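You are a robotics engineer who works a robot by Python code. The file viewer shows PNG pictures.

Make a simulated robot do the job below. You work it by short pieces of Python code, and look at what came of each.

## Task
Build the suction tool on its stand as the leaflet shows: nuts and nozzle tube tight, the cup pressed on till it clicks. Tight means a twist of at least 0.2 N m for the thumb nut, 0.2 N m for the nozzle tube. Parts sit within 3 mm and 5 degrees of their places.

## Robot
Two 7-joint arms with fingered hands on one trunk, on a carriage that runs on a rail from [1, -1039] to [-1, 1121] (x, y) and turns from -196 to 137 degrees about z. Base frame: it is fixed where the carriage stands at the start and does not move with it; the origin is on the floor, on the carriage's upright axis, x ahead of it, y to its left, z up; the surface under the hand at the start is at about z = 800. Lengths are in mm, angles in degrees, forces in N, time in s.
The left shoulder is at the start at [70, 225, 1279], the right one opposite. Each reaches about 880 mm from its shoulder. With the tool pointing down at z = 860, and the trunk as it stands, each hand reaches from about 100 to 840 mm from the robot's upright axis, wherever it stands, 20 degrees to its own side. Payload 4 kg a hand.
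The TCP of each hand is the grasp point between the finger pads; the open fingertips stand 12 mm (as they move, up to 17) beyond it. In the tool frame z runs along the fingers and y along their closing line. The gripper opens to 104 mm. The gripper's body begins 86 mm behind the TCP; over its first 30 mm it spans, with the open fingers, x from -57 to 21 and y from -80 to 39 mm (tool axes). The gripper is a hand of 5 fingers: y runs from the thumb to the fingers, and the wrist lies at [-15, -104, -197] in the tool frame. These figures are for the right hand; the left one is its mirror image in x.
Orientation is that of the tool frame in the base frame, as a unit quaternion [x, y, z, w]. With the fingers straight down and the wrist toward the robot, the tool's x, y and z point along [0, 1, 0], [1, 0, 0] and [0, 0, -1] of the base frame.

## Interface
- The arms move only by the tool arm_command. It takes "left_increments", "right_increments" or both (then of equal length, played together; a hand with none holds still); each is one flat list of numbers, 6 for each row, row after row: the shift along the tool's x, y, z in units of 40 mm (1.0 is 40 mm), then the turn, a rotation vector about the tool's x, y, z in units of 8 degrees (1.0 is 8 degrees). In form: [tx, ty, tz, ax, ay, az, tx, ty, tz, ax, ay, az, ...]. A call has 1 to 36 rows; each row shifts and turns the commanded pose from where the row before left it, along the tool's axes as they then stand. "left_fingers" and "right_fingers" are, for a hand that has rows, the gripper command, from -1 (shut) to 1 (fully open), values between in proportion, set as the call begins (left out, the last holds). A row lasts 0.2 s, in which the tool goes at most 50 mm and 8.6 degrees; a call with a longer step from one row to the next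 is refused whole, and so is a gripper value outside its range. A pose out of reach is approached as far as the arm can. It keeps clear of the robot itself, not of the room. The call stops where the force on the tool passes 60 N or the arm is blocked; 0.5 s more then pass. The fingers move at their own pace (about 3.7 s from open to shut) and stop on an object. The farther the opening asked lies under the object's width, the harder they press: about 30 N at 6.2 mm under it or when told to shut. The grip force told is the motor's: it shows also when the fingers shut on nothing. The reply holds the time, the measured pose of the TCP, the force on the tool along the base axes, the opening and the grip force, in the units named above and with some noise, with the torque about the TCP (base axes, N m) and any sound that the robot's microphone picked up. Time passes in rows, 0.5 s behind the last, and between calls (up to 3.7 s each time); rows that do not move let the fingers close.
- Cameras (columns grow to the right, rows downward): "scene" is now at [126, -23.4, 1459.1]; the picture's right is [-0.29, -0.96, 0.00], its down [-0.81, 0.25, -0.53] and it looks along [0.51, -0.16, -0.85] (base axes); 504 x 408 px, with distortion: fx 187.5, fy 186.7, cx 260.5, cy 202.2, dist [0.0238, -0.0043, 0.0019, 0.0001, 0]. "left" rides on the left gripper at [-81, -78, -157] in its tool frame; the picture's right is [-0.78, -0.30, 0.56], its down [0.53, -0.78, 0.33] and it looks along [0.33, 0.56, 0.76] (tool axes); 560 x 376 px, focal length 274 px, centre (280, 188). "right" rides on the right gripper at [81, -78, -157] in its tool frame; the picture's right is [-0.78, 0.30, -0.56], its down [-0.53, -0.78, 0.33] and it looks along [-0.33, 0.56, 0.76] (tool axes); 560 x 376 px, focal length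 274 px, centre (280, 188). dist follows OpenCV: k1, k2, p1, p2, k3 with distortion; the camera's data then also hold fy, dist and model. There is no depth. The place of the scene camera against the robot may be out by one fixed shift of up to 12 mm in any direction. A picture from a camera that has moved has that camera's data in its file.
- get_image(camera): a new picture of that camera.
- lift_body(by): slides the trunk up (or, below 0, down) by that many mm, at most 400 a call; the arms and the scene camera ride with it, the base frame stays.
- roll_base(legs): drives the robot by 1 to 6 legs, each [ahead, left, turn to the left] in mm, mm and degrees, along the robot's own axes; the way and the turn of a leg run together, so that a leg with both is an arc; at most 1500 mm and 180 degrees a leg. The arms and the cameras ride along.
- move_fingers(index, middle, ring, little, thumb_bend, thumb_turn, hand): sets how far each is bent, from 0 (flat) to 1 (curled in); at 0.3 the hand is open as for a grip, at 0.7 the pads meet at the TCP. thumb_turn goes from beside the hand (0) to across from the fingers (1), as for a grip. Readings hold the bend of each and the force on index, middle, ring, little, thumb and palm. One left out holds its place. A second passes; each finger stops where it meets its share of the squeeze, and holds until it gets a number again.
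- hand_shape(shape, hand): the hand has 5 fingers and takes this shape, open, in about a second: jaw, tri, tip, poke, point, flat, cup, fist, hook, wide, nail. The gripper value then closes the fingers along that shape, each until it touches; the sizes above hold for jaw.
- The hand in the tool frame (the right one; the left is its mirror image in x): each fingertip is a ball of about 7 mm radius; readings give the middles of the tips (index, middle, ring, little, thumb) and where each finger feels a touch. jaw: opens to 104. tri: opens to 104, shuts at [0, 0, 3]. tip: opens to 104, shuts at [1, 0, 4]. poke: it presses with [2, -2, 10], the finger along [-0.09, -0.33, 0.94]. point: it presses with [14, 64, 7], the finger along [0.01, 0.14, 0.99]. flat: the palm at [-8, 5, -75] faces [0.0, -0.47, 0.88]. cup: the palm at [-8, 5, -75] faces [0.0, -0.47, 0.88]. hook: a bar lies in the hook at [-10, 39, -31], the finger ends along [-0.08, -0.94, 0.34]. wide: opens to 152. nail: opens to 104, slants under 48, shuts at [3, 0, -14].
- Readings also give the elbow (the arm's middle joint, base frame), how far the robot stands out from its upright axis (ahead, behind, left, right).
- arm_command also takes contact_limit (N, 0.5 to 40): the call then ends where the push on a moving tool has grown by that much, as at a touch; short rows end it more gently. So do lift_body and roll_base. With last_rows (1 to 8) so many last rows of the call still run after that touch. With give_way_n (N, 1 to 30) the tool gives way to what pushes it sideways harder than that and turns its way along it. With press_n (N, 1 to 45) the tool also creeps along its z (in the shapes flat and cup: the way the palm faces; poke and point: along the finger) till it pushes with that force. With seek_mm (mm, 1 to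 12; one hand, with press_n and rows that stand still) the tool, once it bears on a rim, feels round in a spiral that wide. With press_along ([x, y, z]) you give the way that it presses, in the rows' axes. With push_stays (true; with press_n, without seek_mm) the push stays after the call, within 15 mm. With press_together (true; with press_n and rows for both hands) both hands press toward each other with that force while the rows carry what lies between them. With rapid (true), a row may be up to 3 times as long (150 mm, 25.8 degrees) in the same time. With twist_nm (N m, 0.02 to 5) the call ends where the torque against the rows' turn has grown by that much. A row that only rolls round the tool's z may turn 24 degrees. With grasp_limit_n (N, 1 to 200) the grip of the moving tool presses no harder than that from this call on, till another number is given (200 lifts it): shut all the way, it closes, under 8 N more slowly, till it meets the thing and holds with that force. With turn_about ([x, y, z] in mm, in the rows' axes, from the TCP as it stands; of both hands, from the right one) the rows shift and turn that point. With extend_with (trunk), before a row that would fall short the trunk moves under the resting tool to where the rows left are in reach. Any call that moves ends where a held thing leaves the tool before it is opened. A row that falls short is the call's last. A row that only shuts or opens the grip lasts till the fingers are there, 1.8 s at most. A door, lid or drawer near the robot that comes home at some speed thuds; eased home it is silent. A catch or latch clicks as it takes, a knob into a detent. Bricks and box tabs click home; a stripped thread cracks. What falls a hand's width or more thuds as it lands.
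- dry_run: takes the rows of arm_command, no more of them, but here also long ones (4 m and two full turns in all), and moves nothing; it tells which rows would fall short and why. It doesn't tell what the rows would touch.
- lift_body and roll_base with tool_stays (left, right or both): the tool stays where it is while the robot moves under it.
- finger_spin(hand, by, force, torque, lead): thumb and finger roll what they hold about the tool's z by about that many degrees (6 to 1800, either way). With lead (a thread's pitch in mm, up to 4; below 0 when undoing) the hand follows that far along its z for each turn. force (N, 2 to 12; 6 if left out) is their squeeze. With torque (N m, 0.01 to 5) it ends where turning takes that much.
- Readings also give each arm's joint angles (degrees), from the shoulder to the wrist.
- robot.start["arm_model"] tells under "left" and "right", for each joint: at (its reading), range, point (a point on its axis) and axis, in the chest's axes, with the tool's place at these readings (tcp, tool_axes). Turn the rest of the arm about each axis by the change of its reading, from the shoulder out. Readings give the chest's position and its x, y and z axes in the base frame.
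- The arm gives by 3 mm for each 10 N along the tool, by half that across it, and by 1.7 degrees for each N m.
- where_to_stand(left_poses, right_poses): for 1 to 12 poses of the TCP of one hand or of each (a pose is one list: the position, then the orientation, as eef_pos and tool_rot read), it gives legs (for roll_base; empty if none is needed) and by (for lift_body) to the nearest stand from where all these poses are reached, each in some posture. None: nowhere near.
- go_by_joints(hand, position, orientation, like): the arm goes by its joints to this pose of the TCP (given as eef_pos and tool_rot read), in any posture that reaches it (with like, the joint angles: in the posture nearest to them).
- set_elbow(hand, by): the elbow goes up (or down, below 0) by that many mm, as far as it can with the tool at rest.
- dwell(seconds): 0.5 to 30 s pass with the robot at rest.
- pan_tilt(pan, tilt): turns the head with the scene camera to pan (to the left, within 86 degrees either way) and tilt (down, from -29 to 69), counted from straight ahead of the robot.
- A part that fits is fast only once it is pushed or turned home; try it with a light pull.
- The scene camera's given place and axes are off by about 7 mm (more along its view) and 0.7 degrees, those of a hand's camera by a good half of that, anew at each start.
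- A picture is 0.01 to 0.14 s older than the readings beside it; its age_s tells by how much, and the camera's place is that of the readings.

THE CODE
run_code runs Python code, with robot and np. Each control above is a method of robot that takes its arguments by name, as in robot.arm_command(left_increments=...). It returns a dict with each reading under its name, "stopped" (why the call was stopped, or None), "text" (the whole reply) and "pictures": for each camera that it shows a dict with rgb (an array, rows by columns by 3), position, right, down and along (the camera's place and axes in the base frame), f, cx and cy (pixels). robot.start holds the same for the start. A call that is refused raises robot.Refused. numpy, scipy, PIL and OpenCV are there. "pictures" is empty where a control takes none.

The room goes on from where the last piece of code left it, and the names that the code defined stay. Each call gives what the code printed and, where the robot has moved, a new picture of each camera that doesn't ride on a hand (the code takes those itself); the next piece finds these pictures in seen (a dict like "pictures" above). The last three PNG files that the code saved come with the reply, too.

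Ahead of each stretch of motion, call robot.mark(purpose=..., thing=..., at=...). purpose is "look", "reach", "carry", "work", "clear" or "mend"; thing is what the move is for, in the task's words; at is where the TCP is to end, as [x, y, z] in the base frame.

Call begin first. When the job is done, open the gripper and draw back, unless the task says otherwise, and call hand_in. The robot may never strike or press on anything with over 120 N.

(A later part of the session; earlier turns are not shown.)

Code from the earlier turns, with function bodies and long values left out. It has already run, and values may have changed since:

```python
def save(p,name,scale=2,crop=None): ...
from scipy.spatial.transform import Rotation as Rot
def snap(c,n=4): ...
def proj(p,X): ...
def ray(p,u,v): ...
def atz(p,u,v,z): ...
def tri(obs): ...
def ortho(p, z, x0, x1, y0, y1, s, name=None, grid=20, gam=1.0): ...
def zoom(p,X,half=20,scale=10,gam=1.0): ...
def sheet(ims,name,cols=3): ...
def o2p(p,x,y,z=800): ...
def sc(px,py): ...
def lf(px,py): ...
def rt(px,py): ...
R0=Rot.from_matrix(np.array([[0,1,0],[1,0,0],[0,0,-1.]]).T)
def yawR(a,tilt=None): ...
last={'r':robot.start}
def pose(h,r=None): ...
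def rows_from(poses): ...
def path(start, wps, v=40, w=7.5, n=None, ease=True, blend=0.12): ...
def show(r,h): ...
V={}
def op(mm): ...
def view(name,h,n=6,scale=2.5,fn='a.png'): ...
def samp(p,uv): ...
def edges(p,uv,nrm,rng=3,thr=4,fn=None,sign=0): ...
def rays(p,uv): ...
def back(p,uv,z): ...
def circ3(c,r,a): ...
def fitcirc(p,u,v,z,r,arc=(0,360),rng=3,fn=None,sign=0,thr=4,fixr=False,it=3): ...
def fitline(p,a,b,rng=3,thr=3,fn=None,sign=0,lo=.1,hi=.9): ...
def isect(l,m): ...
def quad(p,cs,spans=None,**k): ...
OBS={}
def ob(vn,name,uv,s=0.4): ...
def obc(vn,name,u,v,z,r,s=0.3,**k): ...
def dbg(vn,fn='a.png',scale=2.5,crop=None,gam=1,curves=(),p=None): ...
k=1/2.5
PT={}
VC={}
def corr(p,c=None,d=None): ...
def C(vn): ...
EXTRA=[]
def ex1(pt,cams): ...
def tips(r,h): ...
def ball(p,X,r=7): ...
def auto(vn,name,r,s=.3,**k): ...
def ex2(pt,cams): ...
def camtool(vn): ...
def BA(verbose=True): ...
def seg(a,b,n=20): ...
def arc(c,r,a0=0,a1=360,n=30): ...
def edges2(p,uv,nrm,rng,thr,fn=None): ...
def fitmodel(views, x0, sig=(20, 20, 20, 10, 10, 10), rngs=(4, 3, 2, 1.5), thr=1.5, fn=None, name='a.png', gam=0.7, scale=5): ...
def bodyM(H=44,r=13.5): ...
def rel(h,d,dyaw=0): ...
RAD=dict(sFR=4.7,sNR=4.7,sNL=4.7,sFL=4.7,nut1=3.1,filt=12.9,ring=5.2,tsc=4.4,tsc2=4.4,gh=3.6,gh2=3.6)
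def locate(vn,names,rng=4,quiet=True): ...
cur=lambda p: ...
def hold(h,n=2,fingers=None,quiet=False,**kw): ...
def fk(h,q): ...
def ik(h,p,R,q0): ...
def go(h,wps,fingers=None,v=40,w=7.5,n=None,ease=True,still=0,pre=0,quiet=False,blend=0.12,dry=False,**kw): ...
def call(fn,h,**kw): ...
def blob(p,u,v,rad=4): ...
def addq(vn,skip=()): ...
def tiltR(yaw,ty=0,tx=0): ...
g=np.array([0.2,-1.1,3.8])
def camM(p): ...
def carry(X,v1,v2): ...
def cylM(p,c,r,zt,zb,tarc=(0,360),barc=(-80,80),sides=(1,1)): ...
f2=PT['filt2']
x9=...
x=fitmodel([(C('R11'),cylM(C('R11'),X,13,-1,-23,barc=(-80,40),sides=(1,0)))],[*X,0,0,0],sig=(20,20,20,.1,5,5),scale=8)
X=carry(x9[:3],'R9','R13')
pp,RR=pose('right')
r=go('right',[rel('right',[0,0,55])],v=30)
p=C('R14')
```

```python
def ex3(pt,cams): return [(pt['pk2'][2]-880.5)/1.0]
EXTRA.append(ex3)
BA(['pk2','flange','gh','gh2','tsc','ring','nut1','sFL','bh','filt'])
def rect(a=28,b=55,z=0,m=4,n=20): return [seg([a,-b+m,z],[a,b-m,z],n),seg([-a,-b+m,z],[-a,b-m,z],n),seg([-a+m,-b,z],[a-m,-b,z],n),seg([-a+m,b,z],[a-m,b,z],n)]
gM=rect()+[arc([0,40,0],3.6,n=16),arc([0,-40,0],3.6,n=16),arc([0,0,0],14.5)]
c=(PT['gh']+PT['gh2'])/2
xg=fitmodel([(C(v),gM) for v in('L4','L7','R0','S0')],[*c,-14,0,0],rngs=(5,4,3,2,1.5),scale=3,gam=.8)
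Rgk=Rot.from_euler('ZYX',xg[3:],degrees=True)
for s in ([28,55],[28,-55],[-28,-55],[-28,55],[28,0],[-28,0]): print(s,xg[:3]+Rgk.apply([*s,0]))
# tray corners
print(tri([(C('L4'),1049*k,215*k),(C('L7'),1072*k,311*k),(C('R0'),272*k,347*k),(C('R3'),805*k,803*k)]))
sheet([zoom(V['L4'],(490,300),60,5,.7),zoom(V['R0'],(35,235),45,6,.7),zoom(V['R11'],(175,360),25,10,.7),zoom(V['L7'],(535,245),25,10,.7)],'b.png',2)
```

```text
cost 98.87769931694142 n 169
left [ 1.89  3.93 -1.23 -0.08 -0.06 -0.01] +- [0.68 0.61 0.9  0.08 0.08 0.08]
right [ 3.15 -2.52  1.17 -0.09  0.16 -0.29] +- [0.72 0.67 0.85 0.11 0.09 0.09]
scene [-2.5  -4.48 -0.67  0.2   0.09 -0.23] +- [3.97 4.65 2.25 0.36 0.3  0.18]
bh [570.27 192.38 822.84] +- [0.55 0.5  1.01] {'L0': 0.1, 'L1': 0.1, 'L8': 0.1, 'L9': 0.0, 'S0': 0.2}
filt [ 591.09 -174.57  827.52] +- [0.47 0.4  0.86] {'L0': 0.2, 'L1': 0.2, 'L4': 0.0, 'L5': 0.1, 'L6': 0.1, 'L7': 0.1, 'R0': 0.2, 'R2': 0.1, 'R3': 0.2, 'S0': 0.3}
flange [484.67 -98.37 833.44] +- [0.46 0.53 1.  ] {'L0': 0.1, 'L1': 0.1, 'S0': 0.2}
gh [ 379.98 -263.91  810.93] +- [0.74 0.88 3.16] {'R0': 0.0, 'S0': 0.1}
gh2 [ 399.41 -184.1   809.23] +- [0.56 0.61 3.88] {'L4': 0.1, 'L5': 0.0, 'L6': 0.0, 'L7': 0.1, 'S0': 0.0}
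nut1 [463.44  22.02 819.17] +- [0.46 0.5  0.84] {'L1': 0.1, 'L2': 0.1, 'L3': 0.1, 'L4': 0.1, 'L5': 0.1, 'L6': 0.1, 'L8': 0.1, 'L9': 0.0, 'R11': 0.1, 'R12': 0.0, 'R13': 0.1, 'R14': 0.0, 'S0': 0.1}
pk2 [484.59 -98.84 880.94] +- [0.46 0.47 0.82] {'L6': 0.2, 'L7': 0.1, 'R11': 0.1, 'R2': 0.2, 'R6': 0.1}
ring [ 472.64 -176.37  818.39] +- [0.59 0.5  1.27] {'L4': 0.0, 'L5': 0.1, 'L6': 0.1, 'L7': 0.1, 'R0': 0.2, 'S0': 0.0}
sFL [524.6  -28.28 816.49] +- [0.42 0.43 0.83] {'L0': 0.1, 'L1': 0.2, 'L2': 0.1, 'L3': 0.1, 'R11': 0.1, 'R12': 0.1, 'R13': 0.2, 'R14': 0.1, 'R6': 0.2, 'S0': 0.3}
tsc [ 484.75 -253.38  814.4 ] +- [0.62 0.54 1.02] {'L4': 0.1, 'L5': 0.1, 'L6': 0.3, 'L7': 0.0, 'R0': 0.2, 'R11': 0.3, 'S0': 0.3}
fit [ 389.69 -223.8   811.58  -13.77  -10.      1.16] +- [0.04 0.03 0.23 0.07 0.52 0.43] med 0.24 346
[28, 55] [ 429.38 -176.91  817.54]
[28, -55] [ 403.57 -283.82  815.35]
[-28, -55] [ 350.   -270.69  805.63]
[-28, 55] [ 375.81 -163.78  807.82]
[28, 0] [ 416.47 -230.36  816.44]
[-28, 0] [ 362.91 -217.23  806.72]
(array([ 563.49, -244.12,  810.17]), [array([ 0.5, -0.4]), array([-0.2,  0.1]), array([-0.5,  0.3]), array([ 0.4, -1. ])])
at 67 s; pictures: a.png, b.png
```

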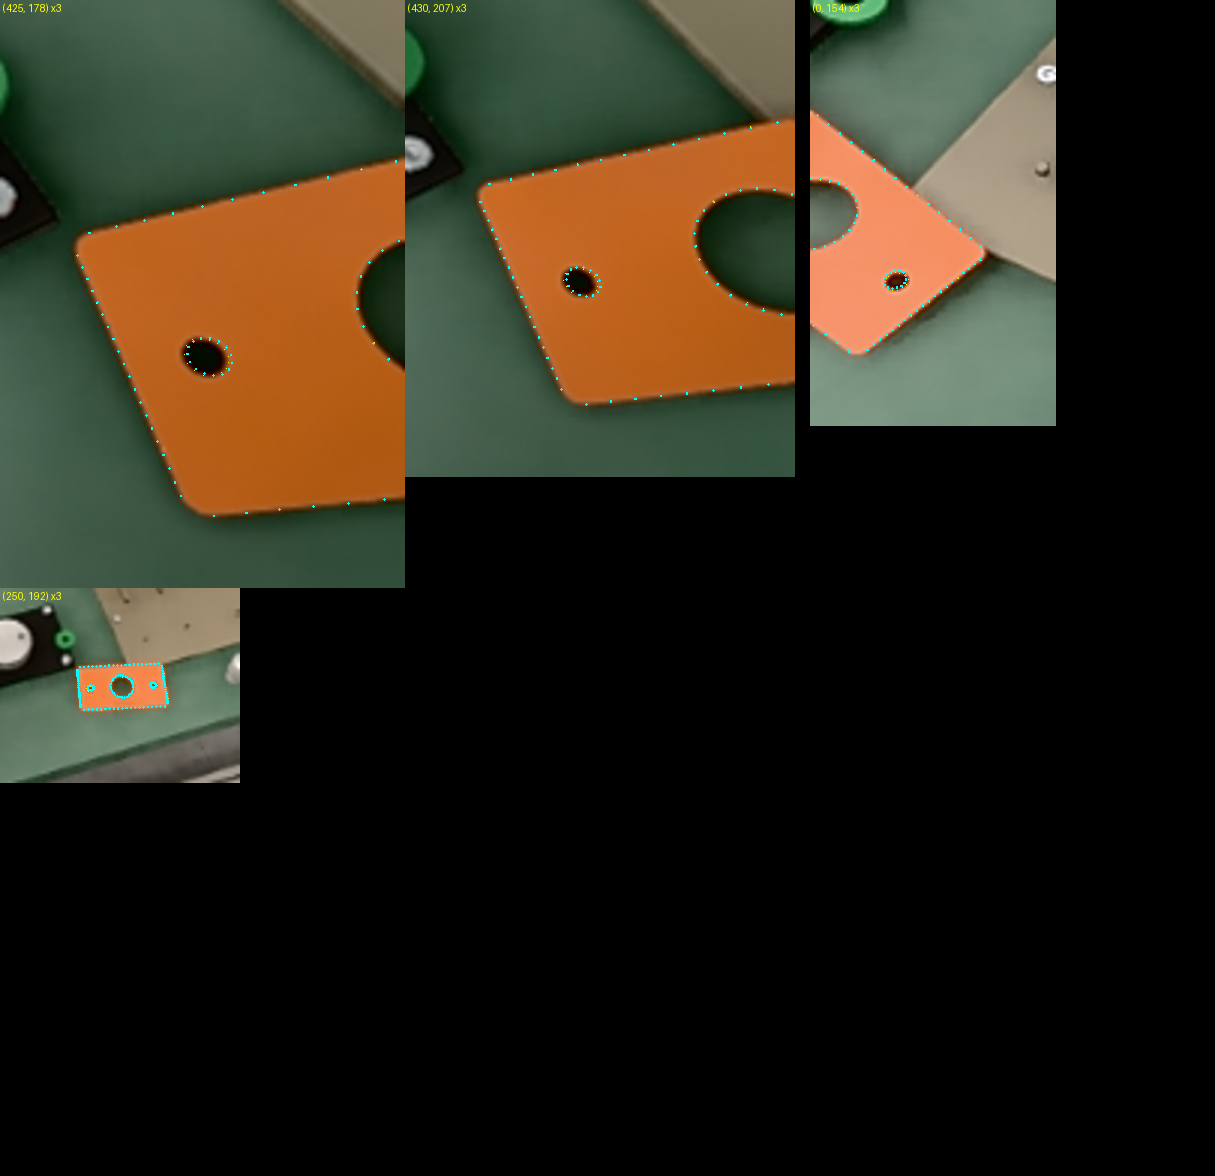

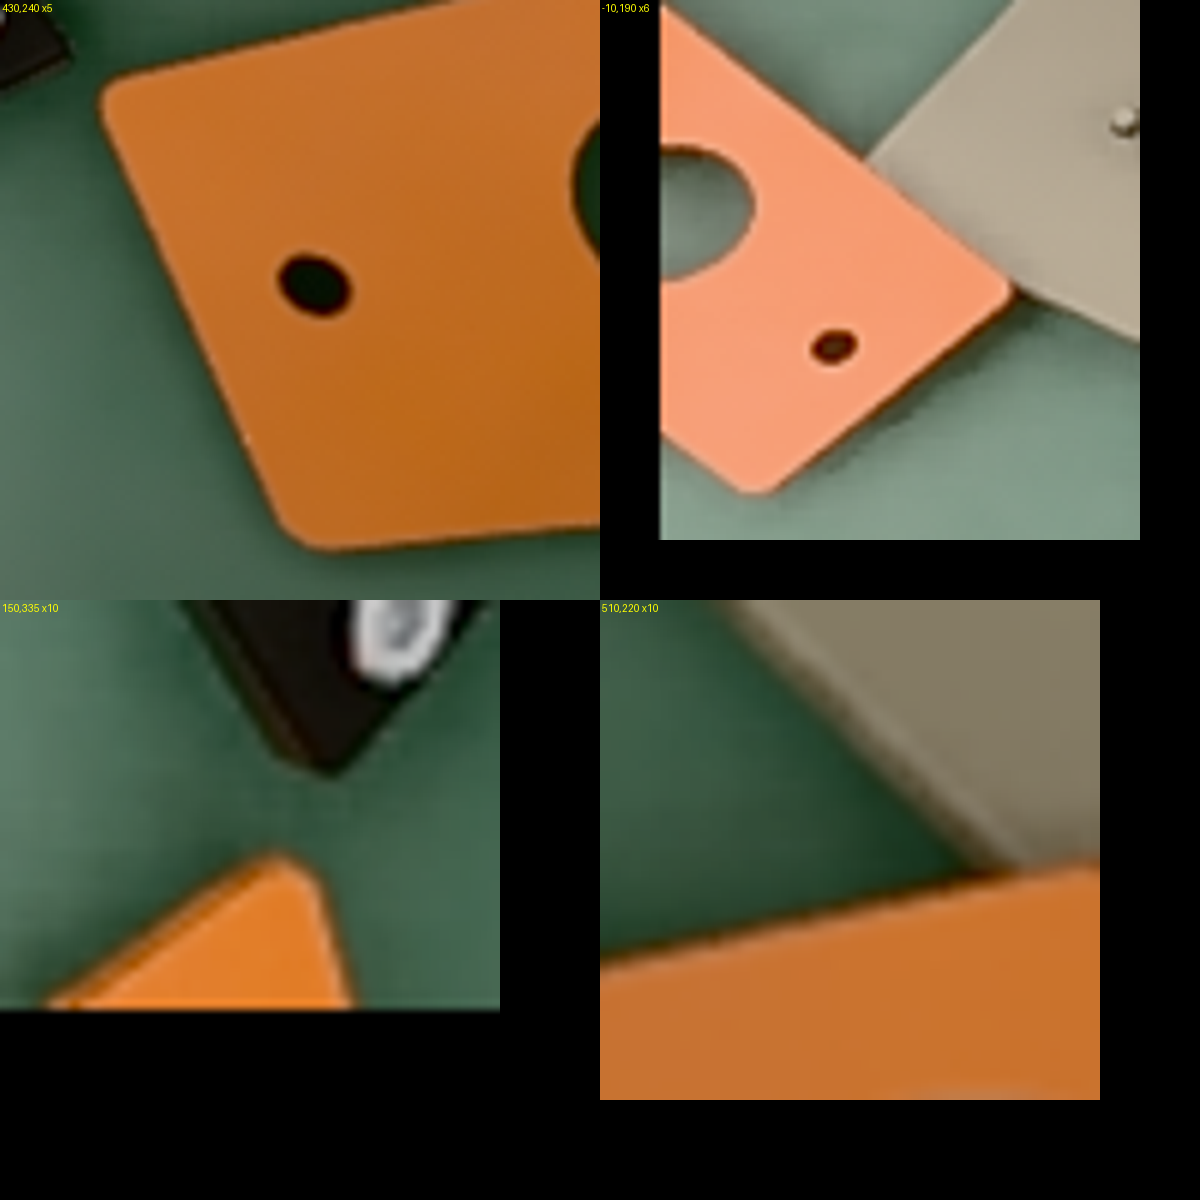

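```python
Rgr=Rgk*yawR(90); print((Rgr*R0.inv()).as_euler('ZYX',degrees=True))
gc=xg[:3]+Rgk.apply([10,0,-1.5])
tg=gc-Rgr.apply([0,0,3])
w=[([440,-170,945],tiltR(55,-15)),(tg+[0,0,50],Rgr)]
go('right',w+[(tg,Rgr),(tg+[0,0,120],Rgr),([495,-99,930],yawR(90)),([495,-99,885],yawR(90))],dry=True)
robot.mark(purpose='reach',thing='orange gasket',at=list(tg))
r=go('right',w,fingers=1,v=35)
r=call('move_fingers','right',index=.21,middle=.21,ring=.9,little=.9,thumb_bend=.21,thumb_turn=1.0)
print(r['right_bend'])
view('R15','right')
```

```text
[ 76.43  -1.14 -10.  ]
19 every row is in reach
right fingertips at the last pose, as now bent (base frame): [[496.0, -73.0, 880.0], [504.0, -104.0, 931.0], [521.0, -107.0, 939.0], [532.0, -109.0, 946.0], [496.0, -128.0, 882.0]]
t 69.2 stopped: None
right pos [ 399.6 -227.3  866. ] ypr [ 75.92  -1.28 -10.37] F [-0.1, -0.7, -0.3] M [0.01, 0.06, 0.0] open 96.8 grip 0.1 ff [0.0, 0.0, 0.1, 0.0, 0.0, 0.0]
  tips [[-0.6, 57.7, 1.6], [-9.7, -4.7, -47.9], [-25.2, -7.4, -55.6], [-35.7, -8.8, -61.6], [0.1, -59.5, 1.1]] q [8.9, 64.5, -37.9, 118.3, 73.0, -44.1, -46.4]
   right joints allow a turn about the tool's z of : [140.0, -210.0]
  err [ 0.61 -1.19  1.2 ] [ 0.05 -0.39 -0.51]
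t 70.5 stopped: None
right pos [ 399.8 -227.1  866. ] ypr [ 75.91  -1.16 -10.27] F [-0.7, 0.0, 0.2] M [-0.03, 0.0, 0.04] open 112.2 grip 0.0 ff [0.0, 0.0, 0.1, 0.0, 0.0, 0.0]
  tips [[6.8, 60.3, 2.3], [-9.0, -0.7, -41.0], [-24.1, -11.9, -53.6], [-36.7, -10.1, -60.0], [1.0, -67.2, -2.0]] q [8.9, 64.4, -37.9, 118.4, 72.8, -44.2, -46.3]
   left_mean force : [0.05, 0.04, -0.05]
   right_mean force : [0.14, -0.06, 0.0]
[0.29, 0.89, 0.94, 0.95, 0.1, 0.97]
at 71 s; pictures: scene, a.png
```

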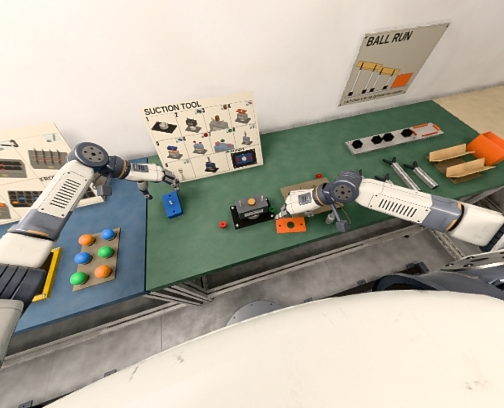

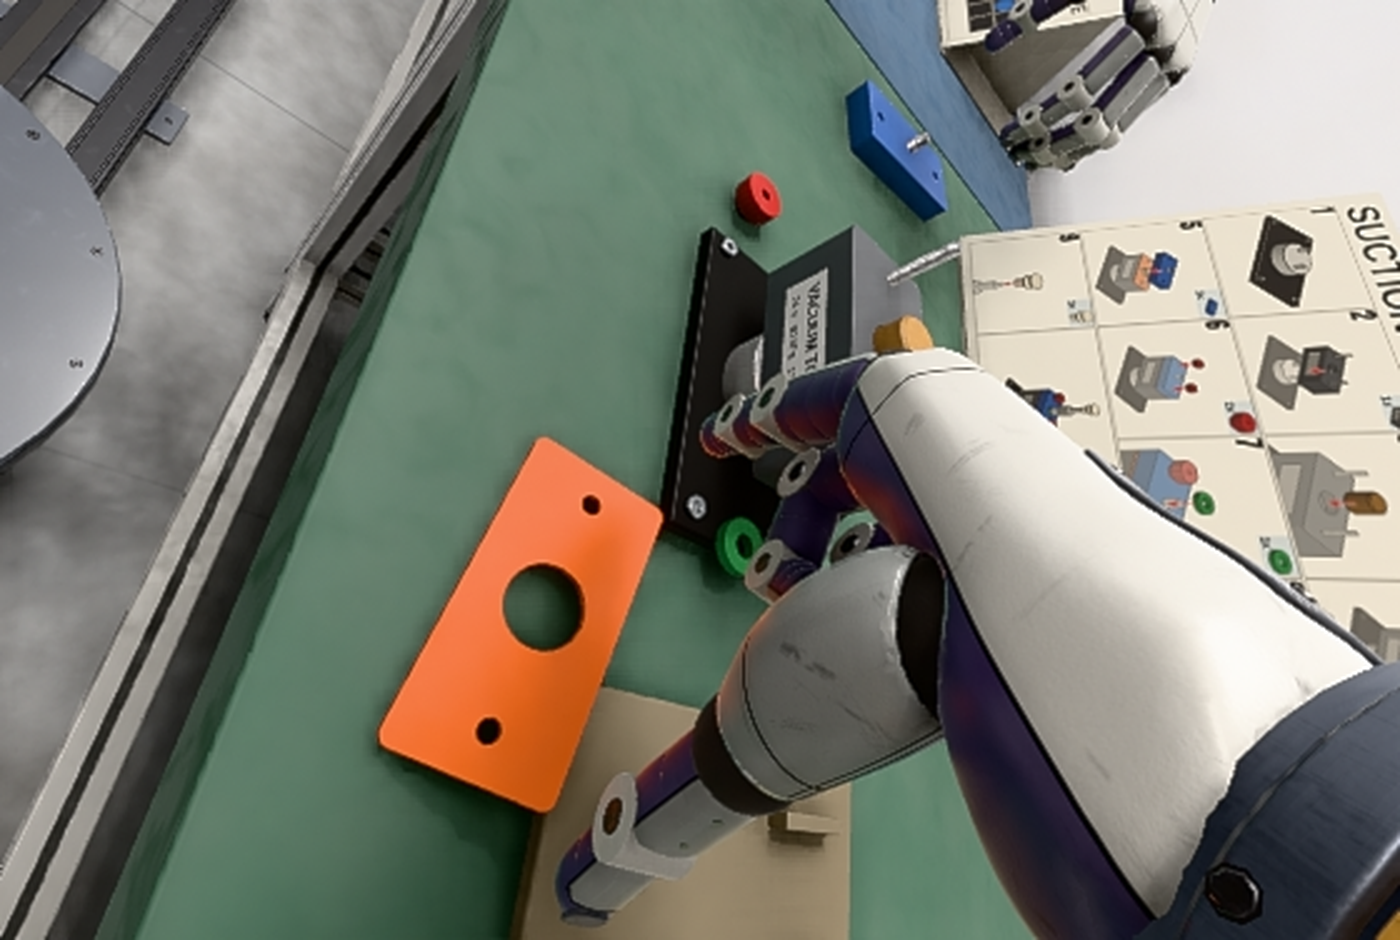

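```python
r=robot.dwell(seconds=0.5); last['r']=r; show(r,'right'); print(r['right_bend'],r['right_shape'])
view('R15','right',fn=None)
locate('R15',['sNR','nut1','gh','gh2','ring'])
BA(['gh','gh2'])
xg=fitmodel([(C(v),gM) for v in('R15','L7','R0')],xg,rngs=(3,2,1.5),scale=4,gam=.8)
```

```text
t 71.0 stopped: None
right pos [ 399.7 -227.1  866. ] ypr [ 75.91  -1.16 -10.27] F [0.6, 0.3, 0.4] M [0.02, -0.03, 0.01] open 110.6 grip 0.0 ff [0.1, 0.0, 0.0, 0.0, 0.0, 0.0]
  tips [[6.9, 58.0, 2.6], [-8.9, 0.0, -39.0], [-24.6, -13.0, -50.4], [-35.2, -10.5, -59.1], [0.9, -66.9, -0.5]] q [8.9, 64.4, -37.9, 118.4, 72.8, -44.2, -46.3]
   left_mean force : [-0.05, 0.06, 0.33]
   right_mean force : [-0.11, 0.46, 0.24]
[0.3, 0.87, 0.93, 0.94, 0.27, 0.96] fingers
R15 corr [-1.59 -1.01  0.2   0.07 -0.01 -0.03] {'sNR': 0.11, 'nut1': 0.32, 'gh': 0.07, 'gh2': 0.88, 'ring': 0.29}
cost 103.89025747526054 n 174
left [ 1.84  4.23 -0.97 -0.05 -0.06 -0.01] +- [0.65 0.56 0.84 0.07 0.08 0.08]
right [ 2.77 -2.59  1.17 -0.08  0.2  -0.27] +- [0.7  0.63 0.77 0.1  0.08 0.08]
scene [-2.67 -4.74 -0.17  0.17  0.09 -0.24] +- [3.96 4.53 2.19 0.35 0.3  0.17]
gh [ 380.1  -263.43  811.55] +- [0.65 0.56 1.41] {'R0': 0.2, 'R15': 0.1, 'S0': 0.1}
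gh2 [ 399.48 -183.73  810.85] +- [0.46 0.51 1.  ] {'L4': 0.1, 'L5': 0.0, 'L6': 0.0, 'L7': 0.1, 'R15': 0.1, 'S0': 0.2}
fit [ 389.74 -223.67  811.47  -13.55   -9.21   -0.08] +- [0.04 0.03 0.11 0.06 0.25 0.13] med 0.25 285
at 71 s; pictures: scene, a.png
```

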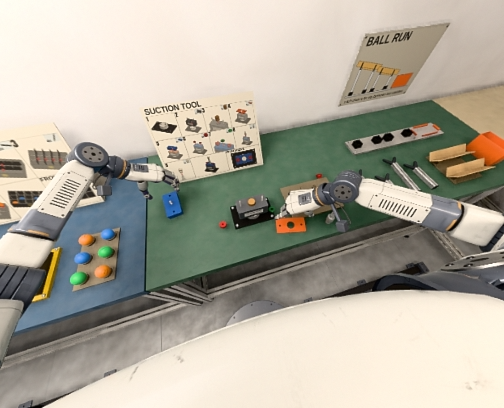

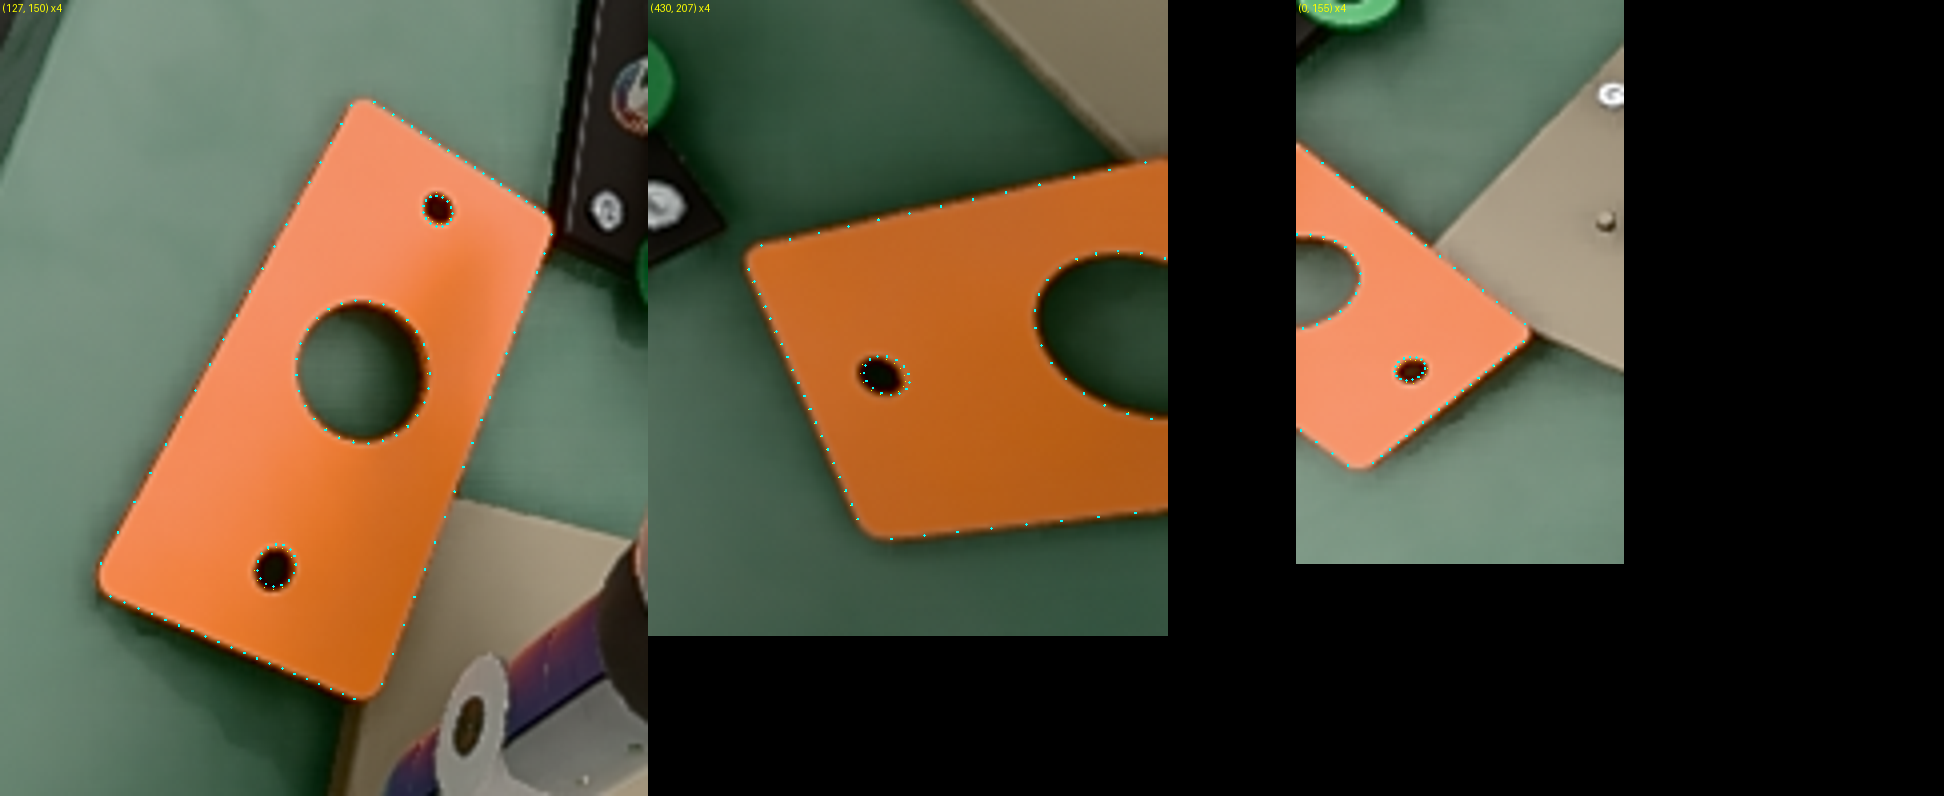

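```python
Rgk=Rot.from_euler('ZYX',xg[3:],degrees=True)
Rgr=Rgk*yawR(90)
gc=xg[:3]+Rgk.apply([8,0,-1.5]); tg=gc-Rgr.apply([0,0,1])
r=go('right',[(tg+[0,0,35],Rgr)],v=10,grasp_limit_n=200); print(r['right_bend'])
r=call('move_fingers','right',index=.22,middle=.22,ring=.9,little=.9,thumb_bend=.21,thumb_turn=1.0)
print(r['right_bend'])
view('R16','right')
```

```text
t 72.4 stopped: None
right pos [ 399.5 -225.6  846.9] ypr [76.28  0.2  -8.92] F [0.5, 0.2, -0.6] M [-0.03, 0.0, -0.01] open 123.1 grip 0.0 ff [0.1, 0.1, 0.1, 0.1, 0.0, 0.1]
  tips [[7.2, 70.6, -3.0], [-12.0, 36.7, -10.6], [-23.6, -17.1, -43.5], [-33.9, -15.3, -50.2], [0.9, -66.9, -0.5]] q [9.7, 62.0, -39.5, 115.9, 71.6, -45.8, -46.9]
   right joints allow a turn about the tool's z of : [130.0, -210.0]
  err [ 2.   -0.06 -0.35] [-0.05  0.31 -0.16]
[0.21, 0.53, 0.9, 0.9, 0.29, 0.97]
t 73.7 stopped: None
right pos [ 399.5 -225.7  847. ] ypr [76.28  0.2  -8.92] F [-0.3, -0.2, 0.9] M [-0.02, 0.0, -0.07] open 122.2 grip 0.1 ff [0.0, 0.1, 0.0, 0.0, 0.1, 0.1]
  tips [[7.4, 70.2, -2.1], [-11.5, 59.2, 1.1], [-23.6, -17.1, -43.5], [-33.9, -15.3, -50.2], [1.1, -66.5, -2.0]] q [9.7, 62.0, -39.5, 115.9, 71.6, -45.8, -46.8]
   left_mean force : [0.19, 0.08, 0.07]
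   right_mean force : [0.15, -0.1, -0.12]
[0.22, 0.31, 0.9, 0.9, 0.07, 0.97]
at 74 s; pictures: scene, a.png
```

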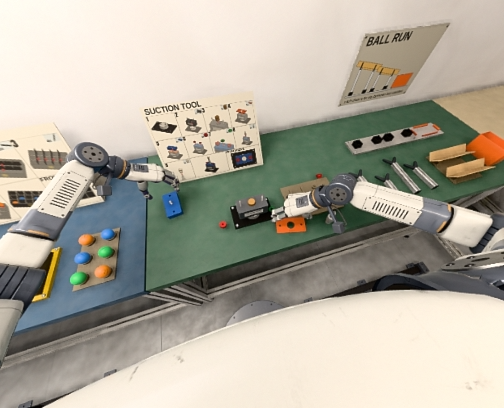

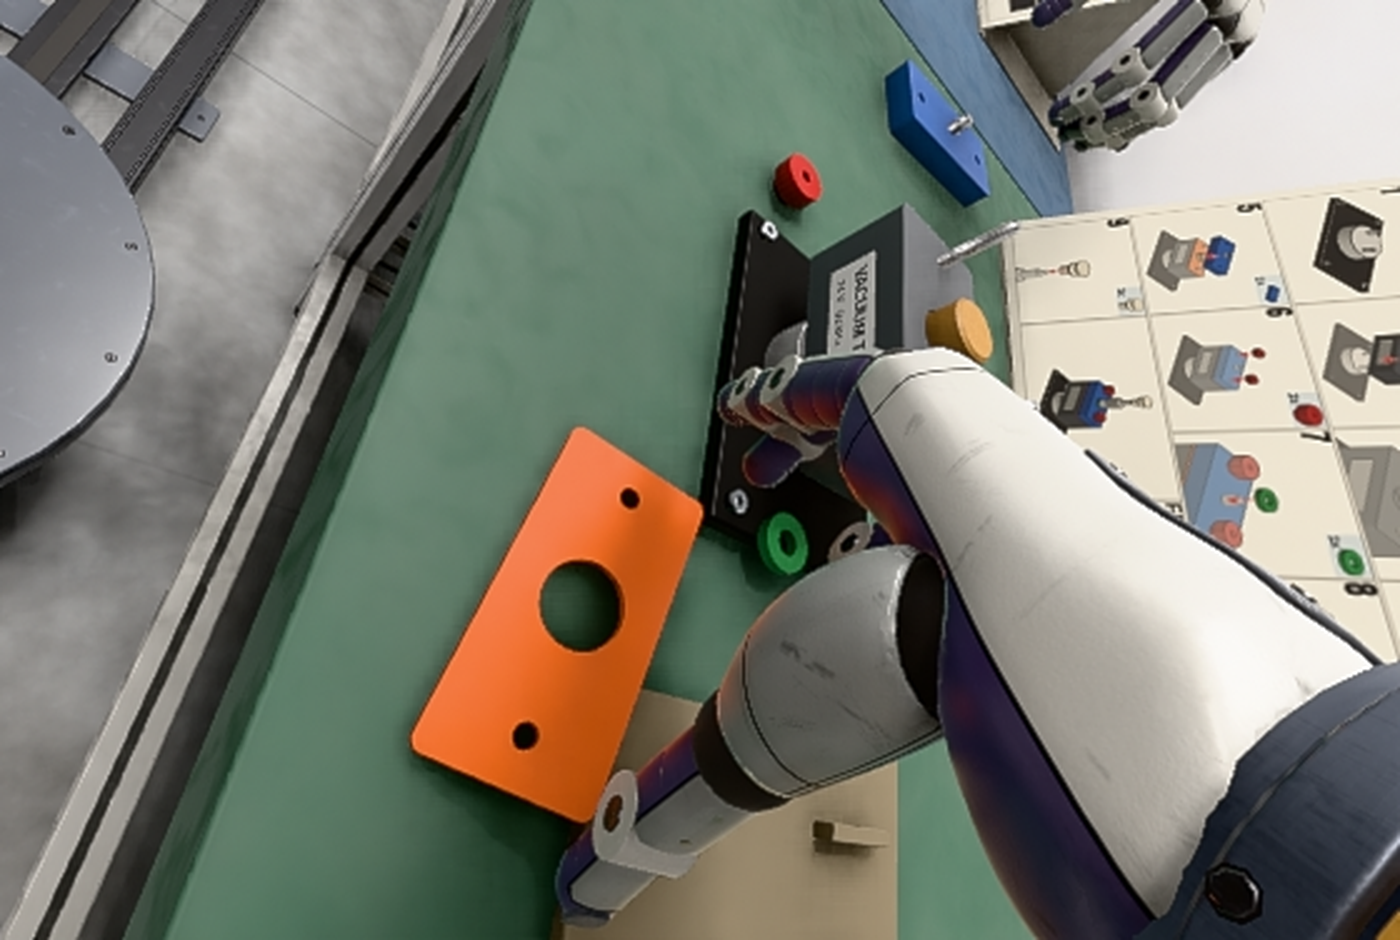

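```python
gc=xg[:3]+Rgk.apply([9,0,-1.5]); tg=gc-Rgr.apply([0,0,2.3])
r=go('right',[(tg+[-1.2,0,20],Rgr),(tg+[-1.2,0,0],Rgr)],v=5,grasp_limit_n=9,contact_limit=3,still=1); print(r['right_bend'])
view('R17','right',fn=None)
locate('R17',['sNR','nut1','gh','gh2','ring'])
x=fitmodel([(C('R17'),gM)],xg,sig=(5,5,.2,3,.2,.2),rngs=(3,2,1.5),name=None)
print('tips in gasket frame',Rgk.inv().apply(tips(r,'right')-xg[:3])[[0,1,4]])
pp,RR=pose('right'); print(RR.inv().apply(C('R17')['position']-pp))
dbg('R17','a.png',5,(170,130,360,376),.8,[ball(C('R17'),X,6) for X in tips(r,'right')[[0,1,4]]])
```

```text
t 76.3 stopped: None
right pos [ 395.9 -227.1  814.2] ypr [76.28  0.2  -8.92] F [1.0, 0.5, -0.1] M [0.01, 0.04, -0.02] open 121.9 grip 0.1 ff [0.0, 0.1, 0.1, 0.1, 0.0, 0.0]
  tips [[7.4, 70.2, -2.1], [-10.9, 71.2, 0.4], [-23.6, -17.1, -43.5], [-33.9, -15.3, -50.2], [0.8, -67.4, -0.9]] q [8.5, 59.4, -41.2, 111.5, 70.8, -43.2, -50.4]
   right joints allow a turn about the tool's z of : [110.0, -210.0]
  err [-1.16 -1.38  0.5 ] [-0.05  0.31 -0.16]
[0.22, 0.23, 0.9, 0.9, 0.22, 0.97]
bad nut1 3.2436466686547605 0.25634690064609345
bad ring 4.869790087434535 0.287650897939701
R17 corr [ 0.3   0.3  -0.29 -0.03  0.02  0.05] {'sNR': 0.23, 'gh': 0.12, 'gh2': 0.06}
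fit [ 389.71 -223.72  811.31  -13.53   -9.27   -0.13] +- [0.1  0.05 0.14 0.08 0.15 0.12] med 0.21 141
tips in gasket frame [[ -0.08  68.33   3.57]
 [ 18.21  69.28   0.97]
 [  6.18 -69.29   2.69]]
[  79.25  -73.29 -160.45]
at 76 s; pictures: scene, a.png
```

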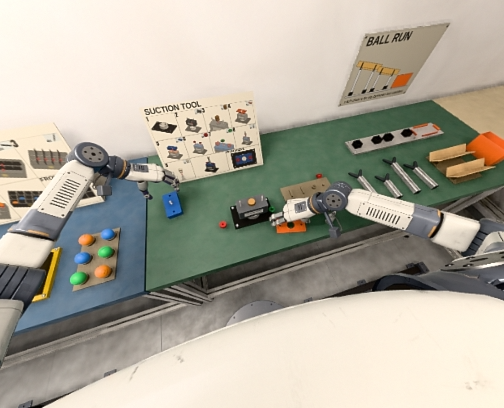

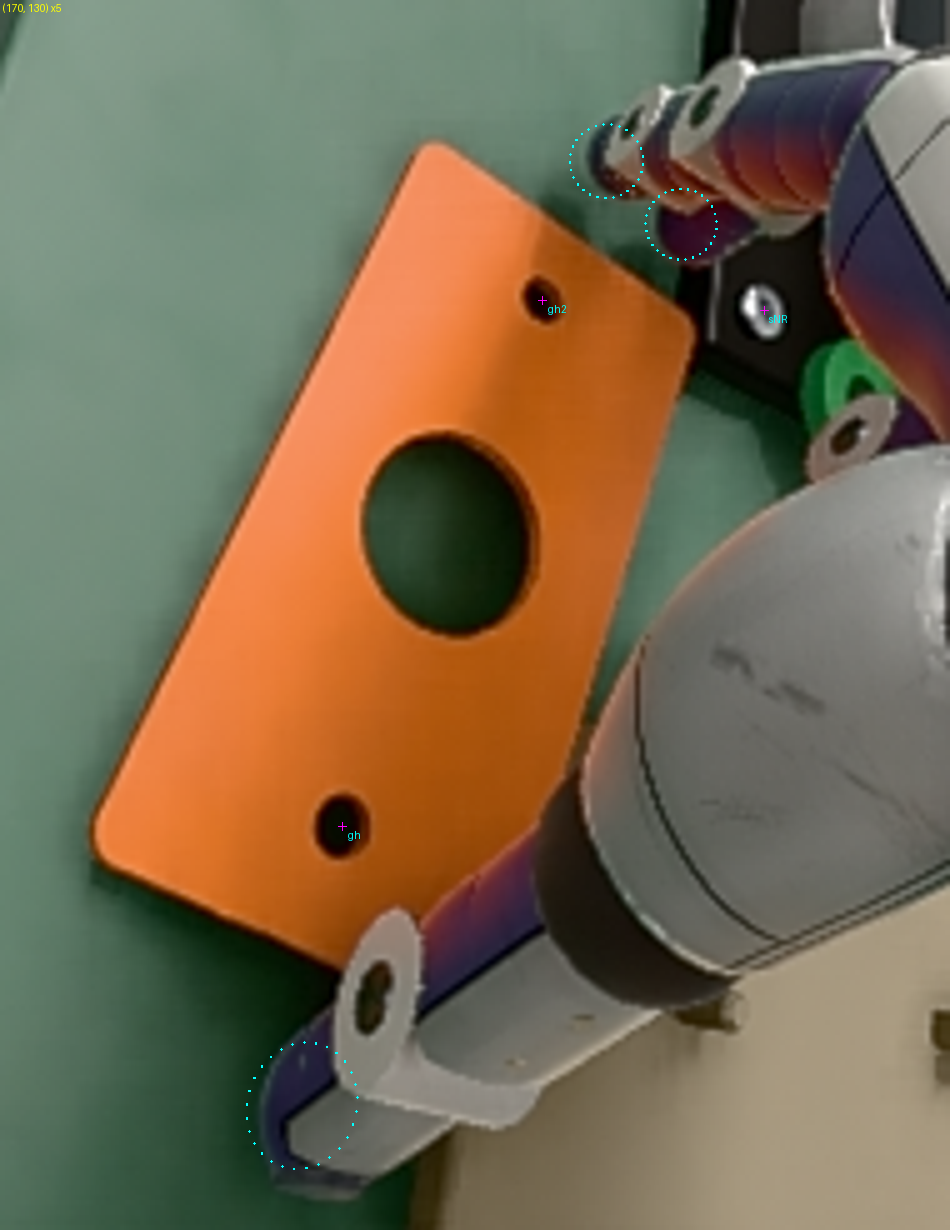

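```python
def intool(vn,u,v,x):
    p=C(vn); pp,RR=pose(p['hand'],p['r']); o=RR.inv().apply(p['position']-pp); d=RR.inv().apply(ray(p,u,v)); return o+d*(x-o[0])/d[0]
print('thumb joint',intool('R17',245-2,328,8),intool('R2',618*k-1,797*k,8),'index DIP',intool('R17',297-2,155,13.5),intool('R2',722*k,415*k,15))
r=go('right',[rel('right',[1.2,0,-1.5])],n=1,ease=False)
r=call('move_fingers','right',index=.40,middle=.40,thumb_bend=.40); print(r['right_bend'])
view('R18','right',fn=None)
print('tips in gasket frame',Rgk.inv().apply(tips(r,'right')-xg[:3])[[0,1,4]])
dbg('R18','a.png',5,(170,130,360,376),.8,[ball(C('R18'),X,6) for X in tips(r,'right')[[0,1,4]]])
```

```text
thumb joint [  8.   -56.86 -20.22] [  8.   -52.44 -16.78] index DIP [ 13.5   64.72 -17.16] [ 15.    55.89 -13.15]
t 76.9 stopped: None
right pos [ 398.8 -226.7  812.2] ypr [76.28  0.2  -8.92] F [0.3, -0.4, 0.7] M [0.0, -0.01, 0.02] open 121.9 grip 0.0 ff [0.1, 0.0, 0.0, 0.0, 0.0, 0.0]
  tips [[7.4, 70.2, -2.1], [-10.5, 72.7, 0.6], [-23.6, -17.1, -43.5], [-33.9, -15.3, -50.2], [0.8, -67.4, -0.9]] q [8.6, 59.0, -41.4, 111.0, 70.8, -43.3, -50.7]
   right joints allow a turn about the tool's z of : [110.0, -210.0]
  err [ 0.54 -0.98  0.  ] [-0.05  0.31 -0.16]
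t 78.1 stopped: None
right pos [ 398.6 -226.7  812.3] ypr [76.28  0.2  -8.92] F [-0.8, 0.9, 0.8] M [-0.02, 0.02, 0.05] open 111.1 grip 1.6 ff [0.1, 1.5, 0.0, 0.1, 1.1, 0.1]
  tips [[6.9, 61.5, 1.7], [-11.9, 57.3, 4.5], [-23.6, -17.1, -43.5], [-33.9, -15.3, -50.2], [-2.6, -63.9, -0.4]] q [8.6, 59.0, -41.4, 111.0, 70.7, -43.3, -50.6]
   left_mean force : [0.09, -0.08, -0.02]
   right_mean force : [-0.08, -0.16, -0.01]
   right_touch : [None, [-12.2, 51.5, 6.0], None, None, [-2.9, -59.1, 3.3]]
[0.28, 0.31, 0.9, 0.9, 0.29, 0.98]
tips in gasket frame [[  2.57  60.64  -2.49]
 [ 21.35  56.39  -5.38]
 [ 11.78 -64.78  -0.12]]
at 78 s; pictures: scene, a.png
```

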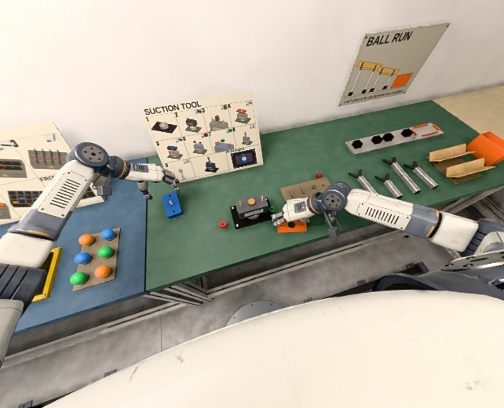

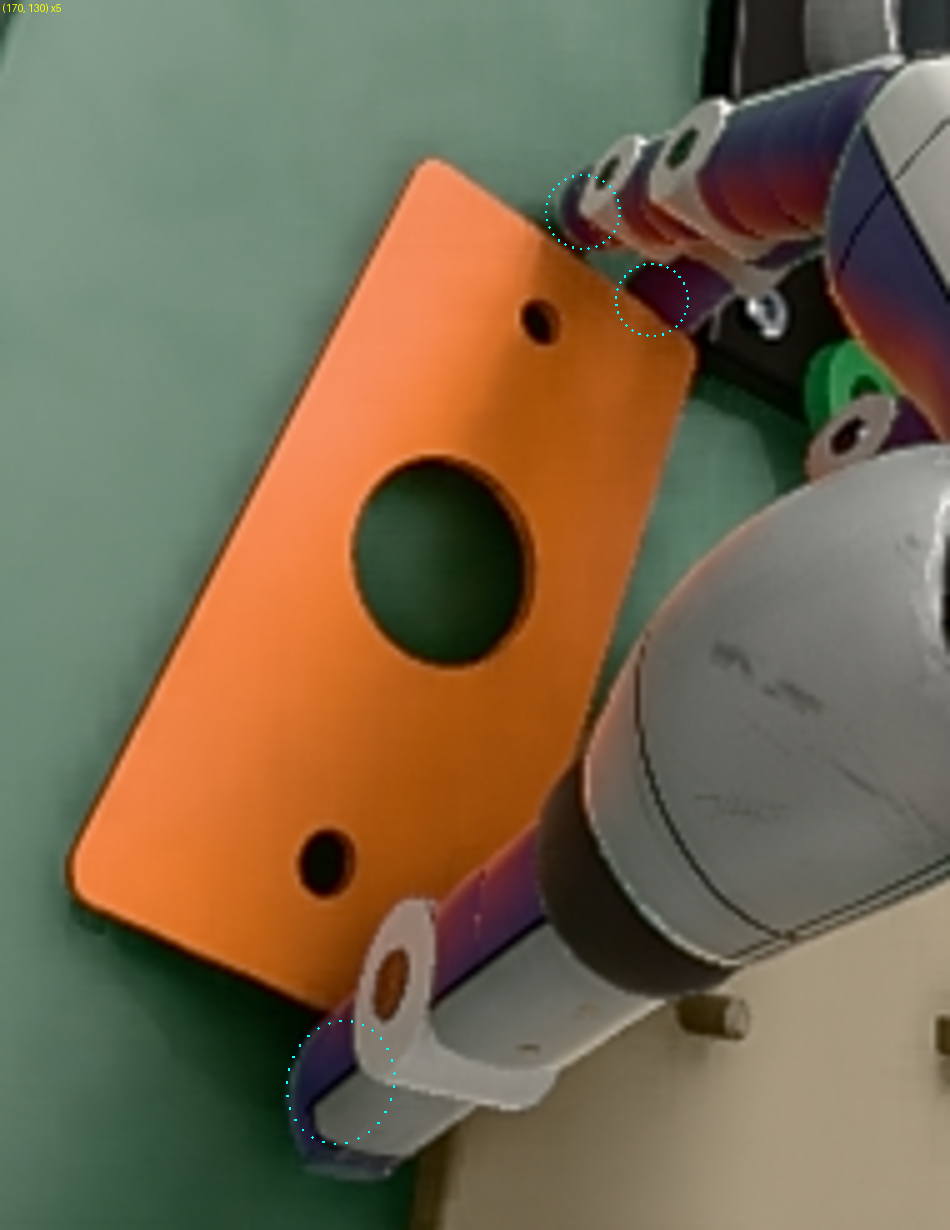

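```python
r=robot.dwell(seconds=1.0); last['r']=r; show(r,'right'); print(r['right_bend'])
view('R19','right',fn=None)
locate('R19',['nut1'])
gM2=[seg([28,-10,0],[28,51,0]),seg([-28,-51,0],[-28,51,0]),seg([-24,-55,0],[0,-55,0]),seg([-24,55,0],[24,55,0]),arc([0,40.8,0],3.6,n=16),arc([0,-40.8,0],3.6,n=16),arc([0,0,0],14.6)]
x=fitmodel([(C('R19'),gM2)],xg+[-1,-4,0,0,0,0],rngs=(5,3,2,1.5),name=None)
Rx=Rot.from_euler('ZYX',x[3:],degrees=True)
print('tips in gasket frame',Rx.inv().apply(tips(r,'right')-x[:3])[[0,1,4]])
dbg('R19','a.png',5,(170,130,360,376),.8,[ball(C('R19'),X,6) for X in tips(r,'right')[[0,1,4]]])
```

```text
t 79.1 stopped: None
right pos [ 398.5 -226.8  812.4] ypr [76.28  0.2  -8.92] F [-0.5, -0.1, 1.1] M [-0.02, 0.03, -0.01] open 110.5 grip 1.2 ff [0.0, 1.2, 0.1, 0.0, 1.2, 0.1]
  tips [[6.9, 61.5, 1.7], [-11.9, 57.3, 4.5], [-23.6, -17.1, -43.5], [-33.9, -15.3, -50.2], [-2.6, -63.9, -0.4]] q [8.6, 59.1, -41.4, 111.1, 70.7, -43.3, -50.6]
   left_mean force : [0.33, 0.0, 0.12]
   right_mean force : [-0.11, 0.13, 0.62]
   right_touch : [None, [-12.2, 51.7, 5.4], None, None, [-3.2, -58.5, 3.7]]
[0.28, 0.31, 0.9, 0.9, 0.25, 0.98]
R19 corr [-0.45  0.44  0.33  0.03  0.    0.04] {'nut1': 0.05}
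fit [ 389.8  -227.09  811.69  -14.16   -8.85    0.26] +- [0.17 0.04 0.26 0.09 0.22 0.21] med 0.13 142
tips in gasket frame [[  0.98  63.83  -2.73]
 [ 19.82  59.76  -5.48]
 [ 11.48 -61.47   0.24]]
at 79 s; pictures: scene, a.png
```

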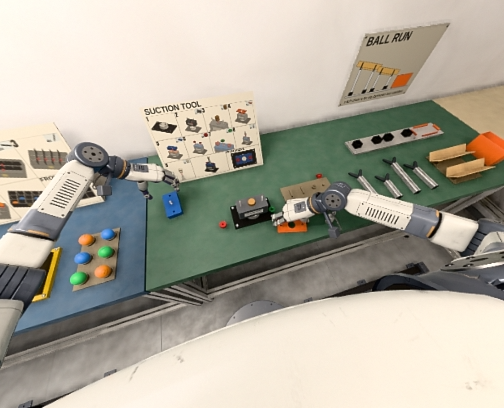

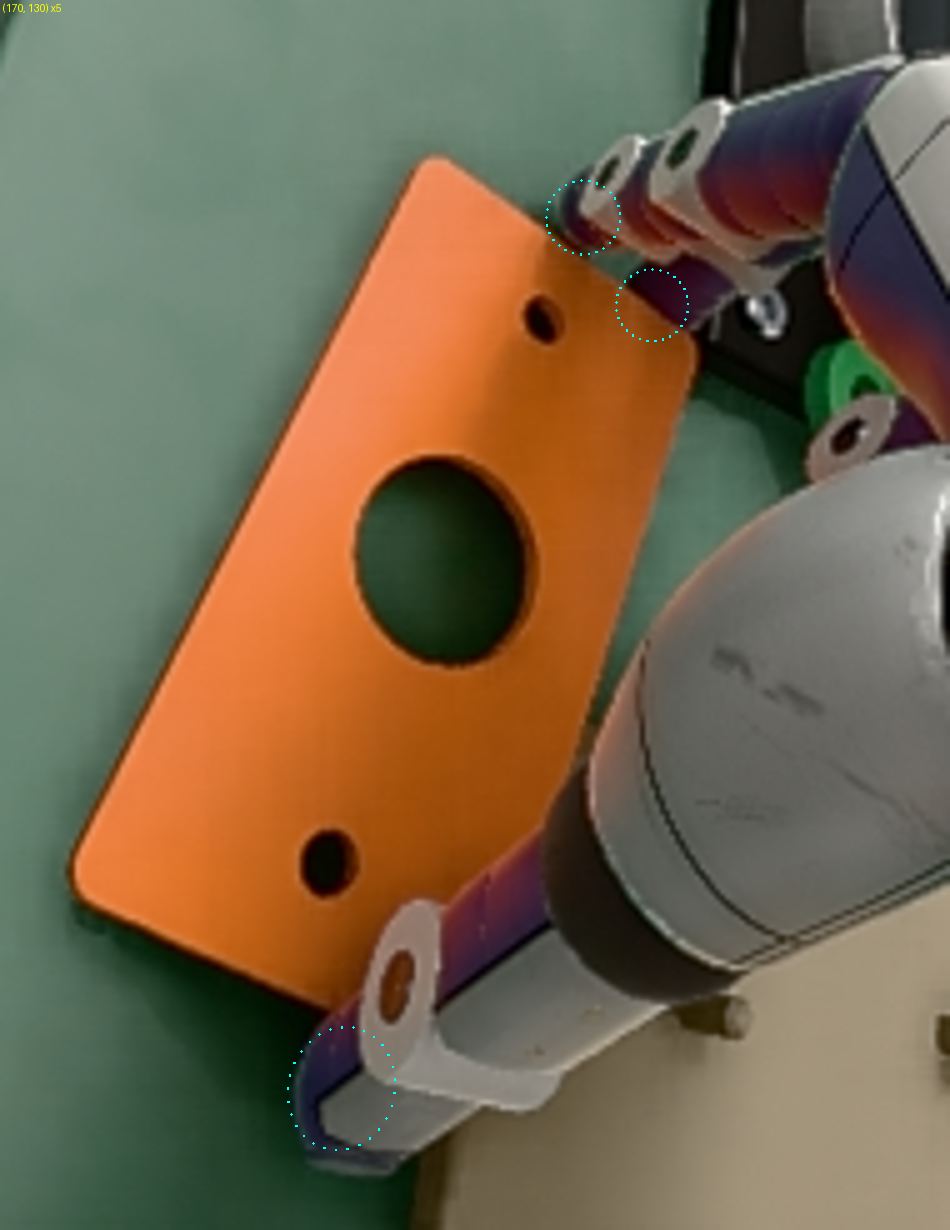

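```python
addq('R4');locate('R4',['sFR'])
ob('R9','lfR',isect(fitline(V['R9'],proj(C('R9'),PT['lfR'])[0],proj(C('R9'),PT['lfR']+[0,12,0])[0]),fitline(V['R9'],proj(C('R9'),PT['lfR'])[0],proj(C('R9'),PT['lfR']+[11.5,0,20])[0])),1.0)
BA(['filt','filt2','pk2'])
def camrel(vn,X):
    pp,RR=pose(V[vn]['hand'],V[vn]['r']); return RR.inv().apply(np.array(X)-C(vn)['position'])
p=C('R4'); c=fitcirc(p,*proj(p,PT['filt'])[0],PT['filt'][2],12.8,arc=(-120,130))[2]
print('R4 cam xy',np.array([.3,-.45,0])-camrel('R4',c))
p=C('R9'); c=fitcirc(p,*proj(p,PT['filt2'])[0],PT['filt2'][2],12.8)[2]
for dz in (7,9,11,13): print('R9 cam, pinch below edge',dz,np.array([.1,-1.4,3.7])-camrel('R9',c-[0,0,dz]))
for u,v,t in ((20,55,[-12.2,51.6,5.7]),(11.5,-55,[-3,-58.8,3.5])): print('R19',np.array(t)-camrel('R19',x[:3]+Rx.apply([u,v,0])))
xb3=fitmodel([(C('L6'),bodyM(47))],[*PT['pk2'],0,0,0],name=None); print('L6',np.array([0,1.1,0])-camrel('L6',xb3[:3]))
def tipsC(vn,c):
    h=V[vn]['hand']; pp,RR=pose(h,V[vn]['r']); return C(vn)['position']+RR.apply(np.array(V[vn]['r'][h+'_fingertips'])-c)
CT={'right':np.array([80,-74,-157.]),'left':np.array([-80,-81,-153.])}
sheet([dbg(v,None,4,(210,150,320,340),.7,[ball(C(v),X,6.3) for X in tipsC(v,CT[V[v]['hand']])]) for v in ['R3','R6','R7','R14','L1','L7']],'a.png',3)
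```

```text
R4 corr [-0.39 -0.88  0.38 -0.03  0.01 -0.01] {'sFR': 0.04}
cost 111.6792272838658 n 183
left [ 1.82  4.11 -0.91 -0.06 -0.09 -0.03] +- [0.62 0.53 0.79 0.07 0.07 0.07]
right [ 2.96 -2.48  1.24 -0.02  0.19 -0.28] +- [0.65 0.58 0.71 0.09 0.08 0.08]
scene [-2.67 -4.67  0.02  0.2   0.08 -0.26] +- [3.96 4.53 2.14 0.35 0.3  0.17]
filt [ 591.32 -174.23  827.57] +- [0.36 0.34 0.82] {'L0': 0.2, 'L1': 0.2, 'L4': 0.0, 'L5': 0.1, 'L6': 0.1, 'L7': 0.1, 'R0': 0.2, 'R2': 0.1, 'R3': 0.2, 'S0': 0.3}
filt2 [ 703.53 -170.6   828.61] +- [0.64 0.42 0.99] {'R6': 0.0, 'R7': 0.2, 'R8': 0.1}
pk2 [484.81 -98.6  880.9 ] +- [0.35 0.39 0.77] {'L6': 0.2, 'L7': 0.1, 'R11': 0.1, 'R2': 0.2, 'R6': 0.1}
R4 cam xy [  81.51  -73.77 -157.82]
R9 cam, pinch below edge 7 [  80.9   -74.02 -154.21]
R9 cam, pinch below edge 9 [  80.15  -74.01 -156.06]
R9 cam, pinch below edge 11 [  79.41  -74.01 -157.92]
R9 cam, pinch below edge 13 [  78.66  -74.   -159.78]
R19 [  79.96  -73.87 -153.68]
R19 [  79.78  -74.34 -156.62]
fit [484.79 -98.38 880.71  -0.39   0.11  -0.29] +- [0.09 0.05 0.15 0.09 0.08 0.09] med 0.13 130
L6 [ -80.54  -82.01 -134.08]
at 79 s; pictures: a.png
```

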